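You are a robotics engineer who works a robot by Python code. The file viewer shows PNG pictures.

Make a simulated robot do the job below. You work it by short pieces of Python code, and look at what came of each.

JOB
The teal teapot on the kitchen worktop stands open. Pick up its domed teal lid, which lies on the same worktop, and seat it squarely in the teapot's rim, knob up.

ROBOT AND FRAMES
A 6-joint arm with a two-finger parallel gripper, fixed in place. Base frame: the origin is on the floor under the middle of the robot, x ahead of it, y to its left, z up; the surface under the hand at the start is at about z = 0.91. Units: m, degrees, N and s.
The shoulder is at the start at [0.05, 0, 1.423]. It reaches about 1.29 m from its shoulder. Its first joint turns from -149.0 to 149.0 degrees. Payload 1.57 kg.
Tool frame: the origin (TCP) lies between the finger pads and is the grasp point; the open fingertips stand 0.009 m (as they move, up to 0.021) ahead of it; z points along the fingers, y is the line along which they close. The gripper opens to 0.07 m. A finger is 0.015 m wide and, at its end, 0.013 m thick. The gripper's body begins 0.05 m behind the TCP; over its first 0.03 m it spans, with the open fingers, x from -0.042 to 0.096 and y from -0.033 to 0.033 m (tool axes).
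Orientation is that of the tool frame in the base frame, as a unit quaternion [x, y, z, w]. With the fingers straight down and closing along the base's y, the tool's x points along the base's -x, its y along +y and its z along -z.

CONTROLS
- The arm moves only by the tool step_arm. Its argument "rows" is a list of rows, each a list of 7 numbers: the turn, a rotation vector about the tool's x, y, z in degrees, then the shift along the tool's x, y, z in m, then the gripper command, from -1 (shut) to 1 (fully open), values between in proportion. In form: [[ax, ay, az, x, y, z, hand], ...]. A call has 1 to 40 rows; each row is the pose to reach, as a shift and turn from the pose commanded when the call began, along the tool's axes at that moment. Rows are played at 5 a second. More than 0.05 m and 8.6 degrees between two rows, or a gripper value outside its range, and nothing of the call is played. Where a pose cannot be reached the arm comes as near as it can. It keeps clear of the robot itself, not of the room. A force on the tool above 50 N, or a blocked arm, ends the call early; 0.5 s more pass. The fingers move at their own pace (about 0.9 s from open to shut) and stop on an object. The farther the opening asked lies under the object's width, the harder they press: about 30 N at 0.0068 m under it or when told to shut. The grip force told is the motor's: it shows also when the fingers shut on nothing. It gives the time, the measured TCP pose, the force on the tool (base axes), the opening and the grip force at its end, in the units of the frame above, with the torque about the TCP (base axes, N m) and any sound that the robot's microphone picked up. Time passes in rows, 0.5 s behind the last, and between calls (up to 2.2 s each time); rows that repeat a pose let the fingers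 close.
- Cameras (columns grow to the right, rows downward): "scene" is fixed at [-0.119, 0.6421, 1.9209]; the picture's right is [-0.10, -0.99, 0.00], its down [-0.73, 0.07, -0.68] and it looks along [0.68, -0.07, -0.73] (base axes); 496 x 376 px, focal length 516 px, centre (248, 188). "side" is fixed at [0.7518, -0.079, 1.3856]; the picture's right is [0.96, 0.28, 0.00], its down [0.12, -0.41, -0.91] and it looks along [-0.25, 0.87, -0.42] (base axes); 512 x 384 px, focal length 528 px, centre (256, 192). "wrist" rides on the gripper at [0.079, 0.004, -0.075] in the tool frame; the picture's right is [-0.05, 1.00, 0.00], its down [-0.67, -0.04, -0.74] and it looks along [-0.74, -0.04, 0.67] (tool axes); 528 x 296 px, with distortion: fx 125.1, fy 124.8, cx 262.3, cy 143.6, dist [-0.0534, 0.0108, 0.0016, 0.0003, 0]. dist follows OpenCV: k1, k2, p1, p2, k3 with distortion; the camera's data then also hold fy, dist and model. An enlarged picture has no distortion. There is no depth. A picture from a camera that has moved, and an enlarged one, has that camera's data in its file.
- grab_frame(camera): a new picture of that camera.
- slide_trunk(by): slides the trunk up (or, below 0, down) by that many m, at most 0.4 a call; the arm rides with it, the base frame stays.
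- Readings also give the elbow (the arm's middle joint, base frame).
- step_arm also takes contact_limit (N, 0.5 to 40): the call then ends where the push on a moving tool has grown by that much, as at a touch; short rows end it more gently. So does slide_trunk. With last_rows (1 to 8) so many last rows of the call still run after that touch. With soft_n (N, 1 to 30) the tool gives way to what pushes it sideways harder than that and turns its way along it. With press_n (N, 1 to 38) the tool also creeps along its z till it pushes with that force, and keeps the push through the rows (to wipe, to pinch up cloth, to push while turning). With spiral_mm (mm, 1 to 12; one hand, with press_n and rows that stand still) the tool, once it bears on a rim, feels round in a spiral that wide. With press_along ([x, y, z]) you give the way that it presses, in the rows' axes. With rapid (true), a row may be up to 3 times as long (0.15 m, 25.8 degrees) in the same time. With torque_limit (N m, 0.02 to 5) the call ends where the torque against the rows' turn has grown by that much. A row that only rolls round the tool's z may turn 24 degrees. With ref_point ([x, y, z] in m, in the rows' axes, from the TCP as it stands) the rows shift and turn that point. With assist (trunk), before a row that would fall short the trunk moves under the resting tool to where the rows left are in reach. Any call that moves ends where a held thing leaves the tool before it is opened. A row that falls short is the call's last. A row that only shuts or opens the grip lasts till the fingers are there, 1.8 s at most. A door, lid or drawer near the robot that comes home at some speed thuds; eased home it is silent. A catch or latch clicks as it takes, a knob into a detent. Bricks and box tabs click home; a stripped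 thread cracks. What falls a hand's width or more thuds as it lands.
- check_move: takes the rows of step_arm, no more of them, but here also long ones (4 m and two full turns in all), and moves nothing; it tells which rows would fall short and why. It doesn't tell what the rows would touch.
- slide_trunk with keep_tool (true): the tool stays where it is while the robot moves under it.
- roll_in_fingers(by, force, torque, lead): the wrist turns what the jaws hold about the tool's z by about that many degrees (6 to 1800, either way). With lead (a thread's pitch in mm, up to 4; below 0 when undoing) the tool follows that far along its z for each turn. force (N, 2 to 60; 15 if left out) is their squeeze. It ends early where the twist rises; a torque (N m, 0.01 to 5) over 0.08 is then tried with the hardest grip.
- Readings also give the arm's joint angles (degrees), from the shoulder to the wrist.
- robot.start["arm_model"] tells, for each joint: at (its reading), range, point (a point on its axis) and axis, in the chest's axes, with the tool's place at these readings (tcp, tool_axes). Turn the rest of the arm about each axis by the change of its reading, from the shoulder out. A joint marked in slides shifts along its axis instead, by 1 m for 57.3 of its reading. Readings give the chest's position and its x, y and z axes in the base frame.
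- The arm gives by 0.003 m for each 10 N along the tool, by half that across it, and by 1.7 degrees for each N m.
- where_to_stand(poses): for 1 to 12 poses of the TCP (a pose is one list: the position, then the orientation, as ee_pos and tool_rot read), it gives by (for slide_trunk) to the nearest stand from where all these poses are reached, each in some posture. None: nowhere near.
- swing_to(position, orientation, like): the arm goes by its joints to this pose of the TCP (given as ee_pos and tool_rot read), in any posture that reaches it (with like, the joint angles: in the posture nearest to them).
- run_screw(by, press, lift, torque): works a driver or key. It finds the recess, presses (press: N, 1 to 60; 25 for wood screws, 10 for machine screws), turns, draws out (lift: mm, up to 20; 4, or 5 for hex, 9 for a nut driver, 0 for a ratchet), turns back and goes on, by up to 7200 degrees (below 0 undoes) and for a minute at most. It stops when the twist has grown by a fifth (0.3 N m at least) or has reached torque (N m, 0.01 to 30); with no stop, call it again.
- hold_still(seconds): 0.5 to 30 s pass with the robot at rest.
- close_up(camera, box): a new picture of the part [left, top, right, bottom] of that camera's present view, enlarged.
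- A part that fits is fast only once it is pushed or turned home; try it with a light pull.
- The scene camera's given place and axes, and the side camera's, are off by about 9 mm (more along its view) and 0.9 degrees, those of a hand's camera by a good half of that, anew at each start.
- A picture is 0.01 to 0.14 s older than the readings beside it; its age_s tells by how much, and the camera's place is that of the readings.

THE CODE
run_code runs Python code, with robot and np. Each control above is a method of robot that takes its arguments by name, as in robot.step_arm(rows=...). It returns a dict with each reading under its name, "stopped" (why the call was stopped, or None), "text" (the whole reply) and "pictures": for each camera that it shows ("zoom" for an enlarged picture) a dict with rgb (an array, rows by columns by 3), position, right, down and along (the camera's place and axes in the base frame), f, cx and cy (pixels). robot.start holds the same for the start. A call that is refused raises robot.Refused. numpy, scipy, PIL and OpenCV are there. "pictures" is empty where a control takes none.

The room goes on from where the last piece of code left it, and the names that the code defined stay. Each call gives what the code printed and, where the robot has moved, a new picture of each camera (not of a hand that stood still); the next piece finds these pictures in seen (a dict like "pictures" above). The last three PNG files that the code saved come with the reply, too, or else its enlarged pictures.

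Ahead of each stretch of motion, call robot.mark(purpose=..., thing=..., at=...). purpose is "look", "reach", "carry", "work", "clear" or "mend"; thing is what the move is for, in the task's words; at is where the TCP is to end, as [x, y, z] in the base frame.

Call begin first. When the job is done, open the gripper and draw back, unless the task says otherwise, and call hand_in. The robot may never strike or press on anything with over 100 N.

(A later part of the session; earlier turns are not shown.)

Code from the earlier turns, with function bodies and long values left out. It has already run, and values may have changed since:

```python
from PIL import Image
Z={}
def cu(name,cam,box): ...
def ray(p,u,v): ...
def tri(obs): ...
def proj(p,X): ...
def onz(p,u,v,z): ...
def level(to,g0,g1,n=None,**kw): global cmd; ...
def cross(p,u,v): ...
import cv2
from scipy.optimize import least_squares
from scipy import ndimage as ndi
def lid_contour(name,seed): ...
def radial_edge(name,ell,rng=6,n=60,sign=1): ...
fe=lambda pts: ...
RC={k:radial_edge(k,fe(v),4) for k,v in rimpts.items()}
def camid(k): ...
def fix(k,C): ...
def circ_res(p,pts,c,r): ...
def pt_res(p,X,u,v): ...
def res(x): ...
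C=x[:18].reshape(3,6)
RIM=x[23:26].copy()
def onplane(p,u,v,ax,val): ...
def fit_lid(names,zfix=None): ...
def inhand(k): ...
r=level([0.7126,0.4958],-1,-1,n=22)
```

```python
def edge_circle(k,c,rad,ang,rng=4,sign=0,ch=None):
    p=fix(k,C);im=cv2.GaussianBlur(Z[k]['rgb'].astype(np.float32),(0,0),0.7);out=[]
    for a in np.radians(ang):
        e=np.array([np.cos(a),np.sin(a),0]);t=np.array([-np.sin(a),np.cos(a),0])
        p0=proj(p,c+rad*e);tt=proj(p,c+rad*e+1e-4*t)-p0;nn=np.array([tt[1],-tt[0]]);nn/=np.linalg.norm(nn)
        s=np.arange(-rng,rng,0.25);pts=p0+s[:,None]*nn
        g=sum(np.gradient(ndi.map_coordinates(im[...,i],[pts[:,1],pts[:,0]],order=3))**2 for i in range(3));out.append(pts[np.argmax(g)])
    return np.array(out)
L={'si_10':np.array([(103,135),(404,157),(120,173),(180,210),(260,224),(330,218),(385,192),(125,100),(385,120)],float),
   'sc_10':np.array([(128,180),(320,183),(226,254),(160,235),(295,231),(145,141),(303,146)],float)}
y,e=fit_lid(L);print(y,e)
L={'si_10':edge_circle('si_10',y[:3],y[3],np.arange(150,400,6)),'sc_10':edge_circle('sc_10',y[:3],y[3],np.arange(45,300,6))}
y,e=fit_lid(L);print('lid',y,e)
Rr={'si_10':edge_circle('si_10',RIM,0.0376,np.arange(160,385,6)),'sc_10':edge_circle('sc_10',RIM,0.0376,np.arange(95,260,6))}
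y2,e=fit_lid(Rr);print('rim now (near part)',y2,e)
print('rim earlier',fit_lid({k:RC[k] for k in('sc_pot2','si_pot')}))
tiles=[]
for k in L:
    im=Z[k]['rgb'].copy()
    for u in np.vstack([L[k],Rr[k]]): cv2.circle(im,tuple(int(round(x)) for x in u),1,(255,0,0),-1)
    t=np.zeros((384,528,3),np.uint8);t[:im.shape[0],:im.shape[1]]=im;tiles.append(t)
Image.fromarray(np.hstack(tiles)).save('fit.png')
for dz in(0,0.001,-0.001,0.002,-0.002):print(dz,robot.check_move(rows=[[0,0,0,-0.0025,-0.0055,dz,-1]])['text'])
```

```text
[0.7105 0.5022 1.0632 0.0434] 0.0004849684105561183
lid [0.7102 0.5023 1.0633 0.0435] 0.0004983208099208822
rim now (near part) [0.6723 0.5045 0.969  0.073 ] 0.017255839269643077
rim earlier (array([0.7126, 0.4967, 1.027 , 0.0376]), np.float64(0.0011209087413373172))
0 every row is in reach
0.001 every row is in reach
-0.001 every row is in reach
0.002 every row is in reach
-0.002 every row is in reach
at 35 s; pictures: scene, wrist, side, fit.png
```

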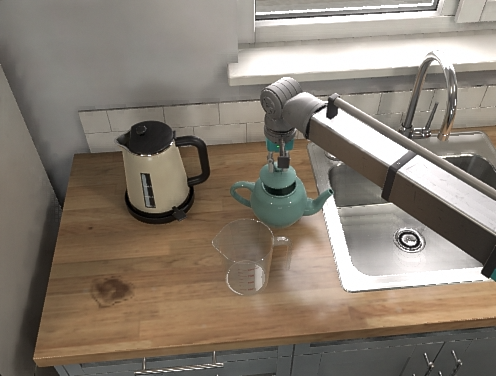

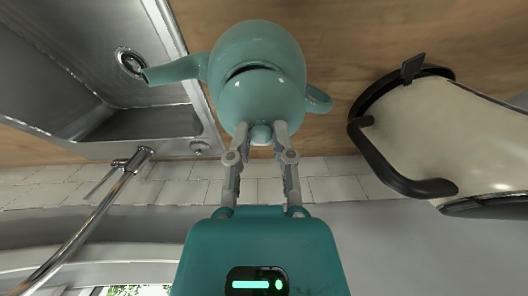

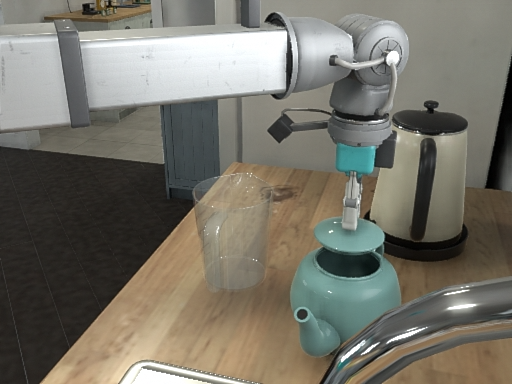

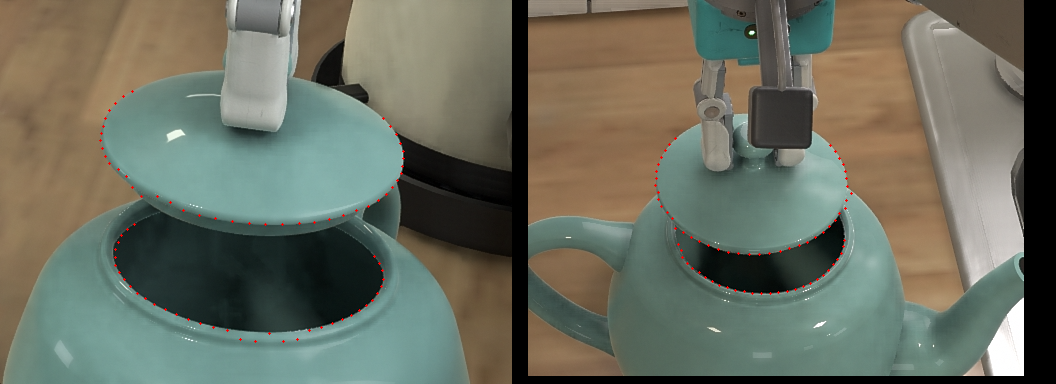

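```python
cmd=np.array([0.7102,0.5015])
r=level([0.7128,0.4958],-1,-1,n=2)
def lidnow(tag,guess):
    cu('si_'+tag,'side',[290,200,410,290]);cu('sc_'+tag,'scene',[235,140,330,212])
    y=np.r_[guess,0.0435]
    for rng in(8,4):
        L={'si_'+tag:edge_circle('si_'+tag,y[:3],y[3],np.arange(150,400,6),rng),'sc_'+tag:edge_circle('sc_'+tag,y[:3],y[3],np.arange(45,300,6),rng)}
        f=lambda y:np.concatenate([circ_res(fix(k,C),v,y[:3],y[3]) for k,v in L.items()])*1000
        s=least_squares(f,y,loss='cauchy',f_scale=0.4,x_scale=0.001);y=s.x
    return y,np.abs(s.fun).mean()
print(lidnow('11',np.array(r['ee_pos'])+[0,0.0008,-0.0333]))
cu('w11','wrist',[192,45,332,155])
```

```text
clock: 35.9
ee_pos: [0.7133, 0.497, 1.0961]
tool_rot: [0.001, 1.0, 0.002, -0.002]
wrist_force: [0.3, 0.6, -0.7]
moment: [-0.01, 0.0, 0.0]
grip_width: 0.0198
grip_force: 29.7
joint angles: [-36.7, 0.0, 10.4, 9.6, 0.3, -90.1, 36.8]
elbow: [0.6317, 0.4347, 1.2807]
joints allow a turn about the tool's z of: [130.0, -210.0]
trunk travel left (down, up): [-0.777, 0.193]
chest position: [0.0001, 0.0005, 1.2813]
chest axes: [[1.0, 0.0, -0.0002], [0.0, 1.0, -0.0001], [0.0002, 0.0001, 1.0]]
si_11 (384, 512, 3) {'position': array([ 0.7518, -0.079 ,  1.3856]), 'right': array([0.9607, 0.2778, 0.    ]), 'down': array([ 0.1176, -0.4067, -0.906 ]), 'along': array([-0.2516,  0.8703, -0.4234]), 'f': 2250.7, 'cx': -145.1, 'cy': -34.1, 'age_s': 0.089}
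sc_11 (376, 496, 3) {'position': array([-0.119 ,  0.6421,  1.9209]), 'right': array([-0.1003, -0.995 ,  0.    ]), 'down': array([-0.7306,  0.0737, -0.6788]), 'along': array([ 0.6754, -0.0681, -0.7343]), 'f': 2696.8, 'cx': 67.9, 'cy': 250.7, 'age_s': 0.078}
(array([0.7133, 0.4965, 1.0631, 0.0434]), np.float64(0.40692077803849963))
w11 (296, 528, 3) {'position': array([0.635 , 0.5003, 1.1703]), 'right': array([0.0534, 0.9985, 0.0033]), 'down': array([ 0.6695, -0.0382,  0.7418]), 'along': array([ 0.7409, -0.0374, -0.6706]), 'f': 321.0, 'cx': 264.9, 'cy': 266.4, 'age_s': 0.037}
at 36 s; pictures: scene, wrist, side, si_11.png, sc_11.png, w11.png
```

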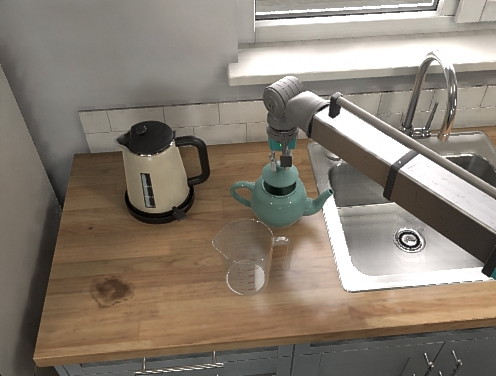

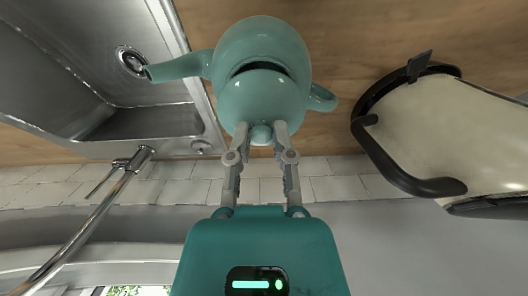

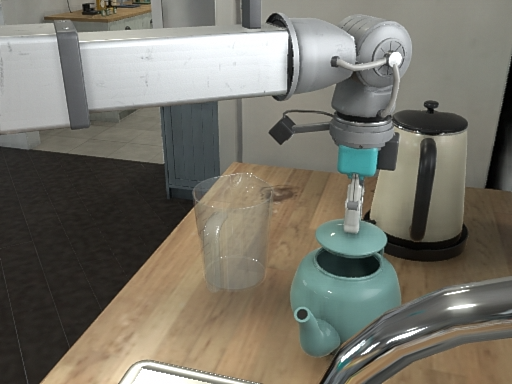

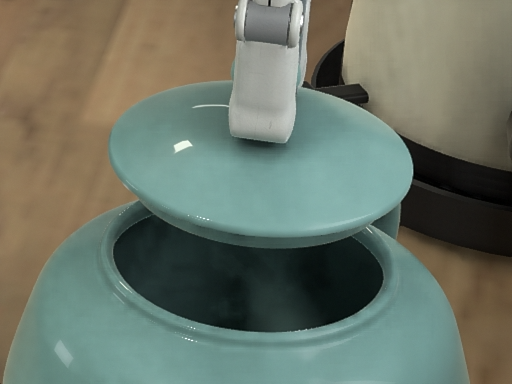

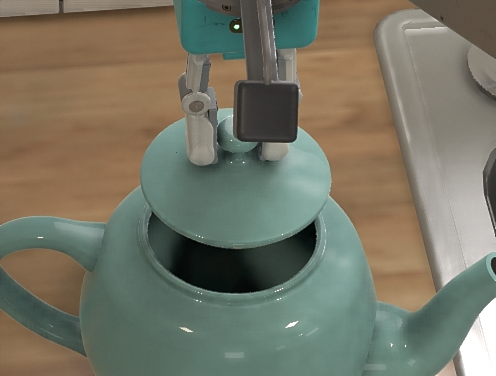

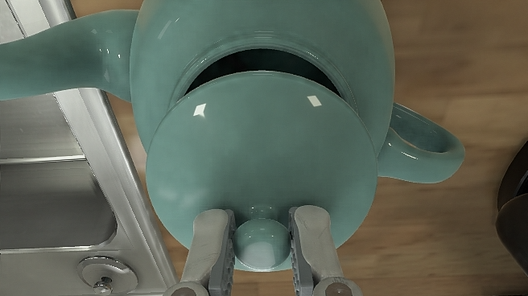

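```python
robot.mark(purpose='carry',thing='teal lid',at=[0.713,0.4965,1.064])
r=robot.slide_trunk(by=-0.034,contact_limit=3)
print(r['text'])
print(lidnow('12',np.array(r['ee_pos'])+[0,0.0003,-0.0333]))
cu('w12','wrist',[192,45,332,155])
```

```text
clock: 38.7
ee_pos: [0.7151, 0.4964, 1.0627]
tool_rot: [0.001, 1.0, 0.002, -0.003]
wrist_force: [0.1, 0.7, 4.8]
moment: [-0.01, -0.01, 0.0]
grip_width: 0.0198
grip_force: 30.0
joint angles: [-36.7, 0.0, 10.4, 9.6, 0.3, -90.1, 36.8]
elbow: [0.6334, 0.4347, 1.2484]
trunk travel left (down, up): [-0.745, 0.225]
chest position: [-0.001, -0.0016, 1.2485]
chest axes: [[1.0, 0.0, 0.0001], [0.0, 1.0, 0.0001], [-0.0001, -0.0001, 1.0]]
stopped: the force on the tool changed by as much as was asked; the commanded pose is now the measured one
si_12 (384, 512, 3) {'position': array([ 0.7518, -0.079 ,  1.3856]), 'right': array([0.9607, 0.2778, 0.    ]), 'down': array([ 0.1176, -0.4067, -0.906 ]), 'along': array([-0.2516,  0.8703, -0.4234]), 'f': 2250.7, 'cx': -145.1, 'cy': -34.1, 'age_s': 0.096}
sc_12 (376, 496, 3) {'position': array([-0.119 ,  0.6421,  1.9209]), 'right': array([-0.1003, -0.995 ,  0.    ]), 'down': array([-0.7306,  0.0737, -0.6788]), 'along': array([ 0.6754, -0.0681, -0.7343]), 'f': 2696.8, 'cx': 67.9, 'cy': 250.7, 'age_s': 0.085}
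(array([0.7128, 0.496 , 1.0306, 0.0431]), np.float64(0.5264268676893334))
w12 (296, 528, 3) {'position': array([0.6339, 0.5011, 1.1364]), 'right': array([0.0551, 0.9985, 0.0038]), 'down': array([ 0.6692, -0.0398,  0.742 ]), 'along': array([ 0.741 , -0.0383, -0.6704]), 'f': 321.0, 'cx': 264.9, 'cy': 266.4, 'age_s': 0.043}
at 39 s; pictures: scene, wrist, side, si_12.png, sc_12.png, w12.png
```

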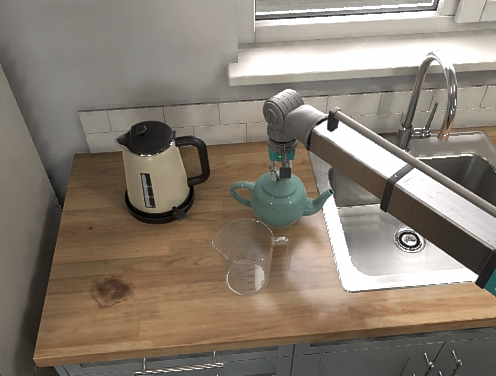

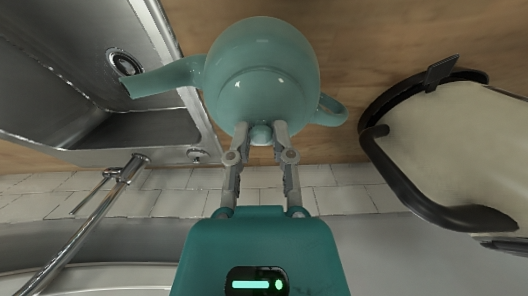

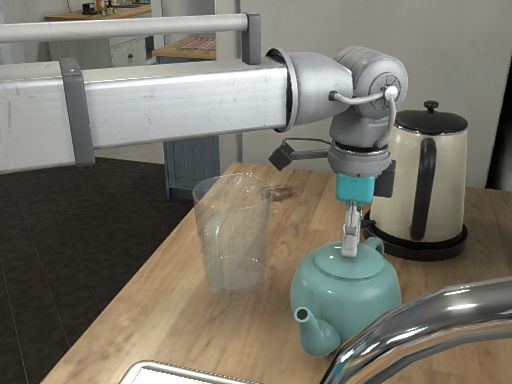

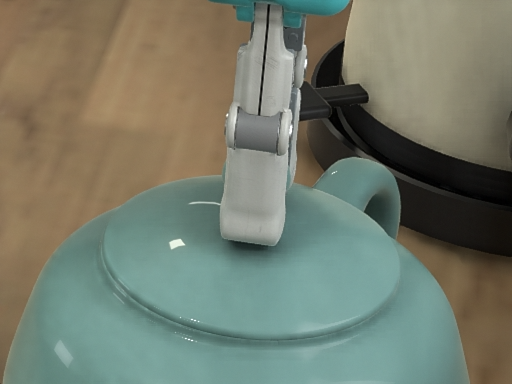

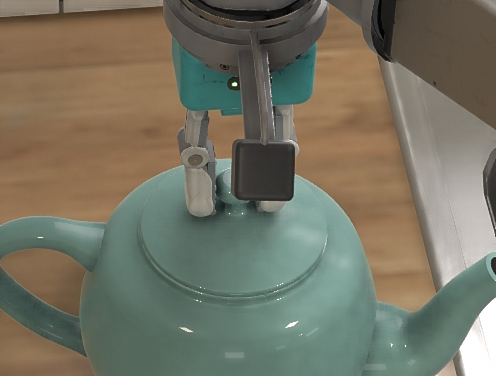

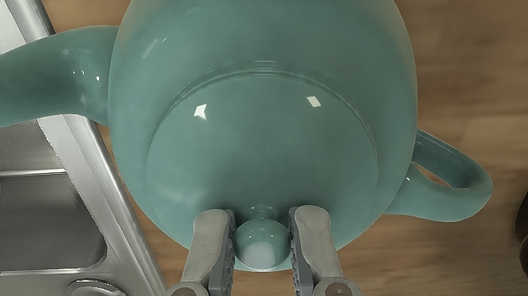

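```python
robot.mark(purpose='clear',thing='teal lid',at=[0.713,0.4965,1.203])
r=robot.step_arm(rows=[[0,0,0,0,0,0,1]])
print(r['text'])
assert r['grip_width']>0.05
r=robot.slide_trunk(by=0.14)
print(r['text'])
print(lidnow('13',np.array([0.7128,0.4962,1.031])))
cu('w13','wrist',[207,30,317,110])
```

```text
clock: 39.9
ee_pos: [0.7153, 0.4966, 1.0625]
tool_rot: [0.001, 1.0, 0.002, -0.003]
wrist_force: [0.0, -0.3, -0.5]
mean force: [-0.32, 0.19, 0.61]
moment: [0.01, -0.02, 0.0]
grip_width: 0.0701
grip_force: 0.0
joint angles: [-36.7, 0.0, 10.4, 9.6, 0.3, -90.1, 36.8]
elbow: [0.6334, 0.4347, 1.2484]
joints allow a turn about the tool's z of: [130.0, -210.0]
trunk travel left (down, up): [-0.745, 0.225]
chest position: [-0.0008, -0.0014, 1.2486]
chest axes: [[1.0, 0.0, -0.0001], [0.0, 1.0, -0.0001], [0.0001, 0.0001, 1.0]]
clock: 41.8
ee_pos: [0.7153, 0.4962, 1.2024]
tool_rot: [0.001, 1.0, 0.002, -0.003]
wrist_force: [0.5, -0.4, 0.9]
moment: [0.04, 0.0, 0.0]
grip_width: 0.0701
grip_force: 0.0
joint angles: [-36.7, 0.0, 10.4, 9.6, 0.3, -90.1, 36.8]
elbow: [0.6334, 0.4376, 1.3871]
trunk travel left (down, up): [-0.885, 0.085]
chest position: [0.0001, -0.0006, 1.3896]
chest axes: [[1.0, 0.0, 0.0001], [0.0, 1.0, 0.0002], [-0.0001, -0.0002, 1.0]]
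si_13 (384, 512, 3) {'position': array([ 0.7518, -0.079 ,  1.3856]), 'right': array([0.9607, 0.2778, 0.    ]), 'down': array([ 0.1176, -0.4067, -0.906 ]), 'along': array([-0.2516,  0.8703, -0.4234]), 'f': 2250.7, 'cx': -145.1, 'cy': -34.1, 'age_s': 0.078}
sc_13 (376, 496, 3) {'position': array([-0.119 ,  0.6421,  1.9209]), 'right': array([-0.1003, -0.995 ,  0.    ]), 'down': array([-0.7306,  0.0737, -0.6788]), 'along': array([ 0.6754, -0.0681, -0.7343]), 'f': 2696.8, 'cx': 67.9, 'cy': 250.7, 'age_s': 0.067}
(array([0.7126, 0.4964, 1.0316, 0.0433]), np.float64(0.687279430858669))
w13 (296, 528, 3) {'position': array([0.6349, 0.5007, 1.2789]), 'right': array([0.0539, 0.9985, 0.0016]), 'down': array([ 0.6699, -0.0374,  0.7416]), 'along': array([ 0.7406, -0.0388, -0.6709]), 'f': 430.0, 'cx': 265.1, 'cy': 412.6, 'age_s': 0.026}
at 42 s; pictures: scene, wrist, side, si_13.png, sc_13.png, w13.png
```

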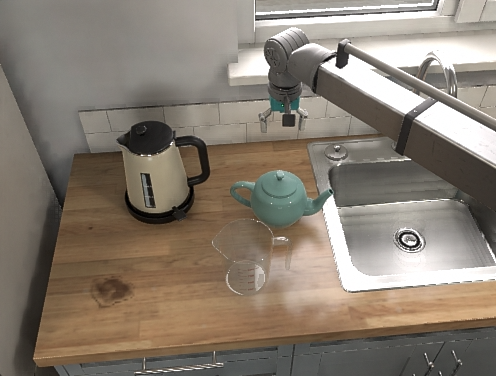

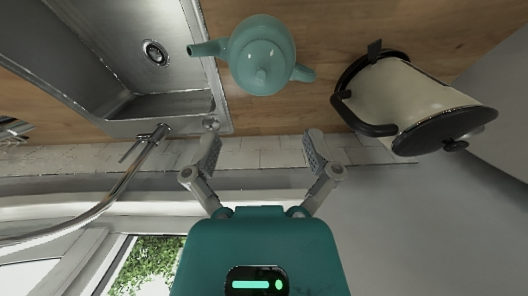

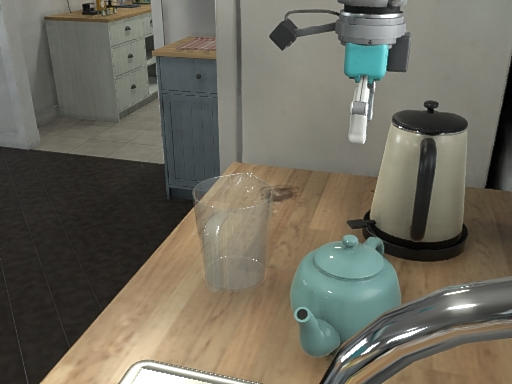

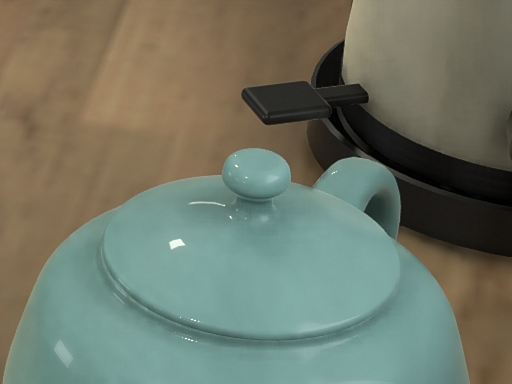

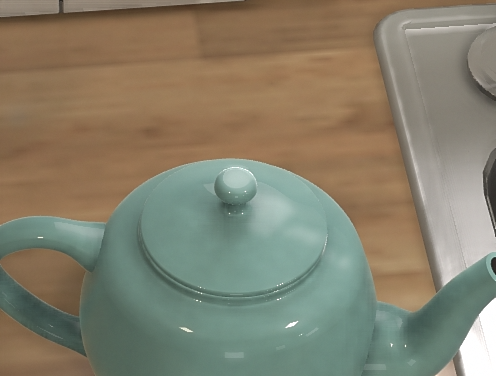

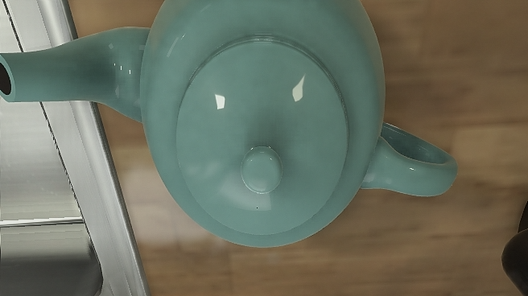

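```python
print('knob',tri([(fix('si_13',C),256,174),(fix('sc_13',C),236,186),(fix('w13',C),261,169)]),'rim',RIM)
```

```text
knob (array([0.7128, 0.4965, 1.0573]), [0.0004, 0.0007, 0.0008]) rim [0.7129 0.4965 1.0268]
at 42 s; pictures: none, as the robot has not moved
```

Request:
hand_in()

```text
Handed in.
```

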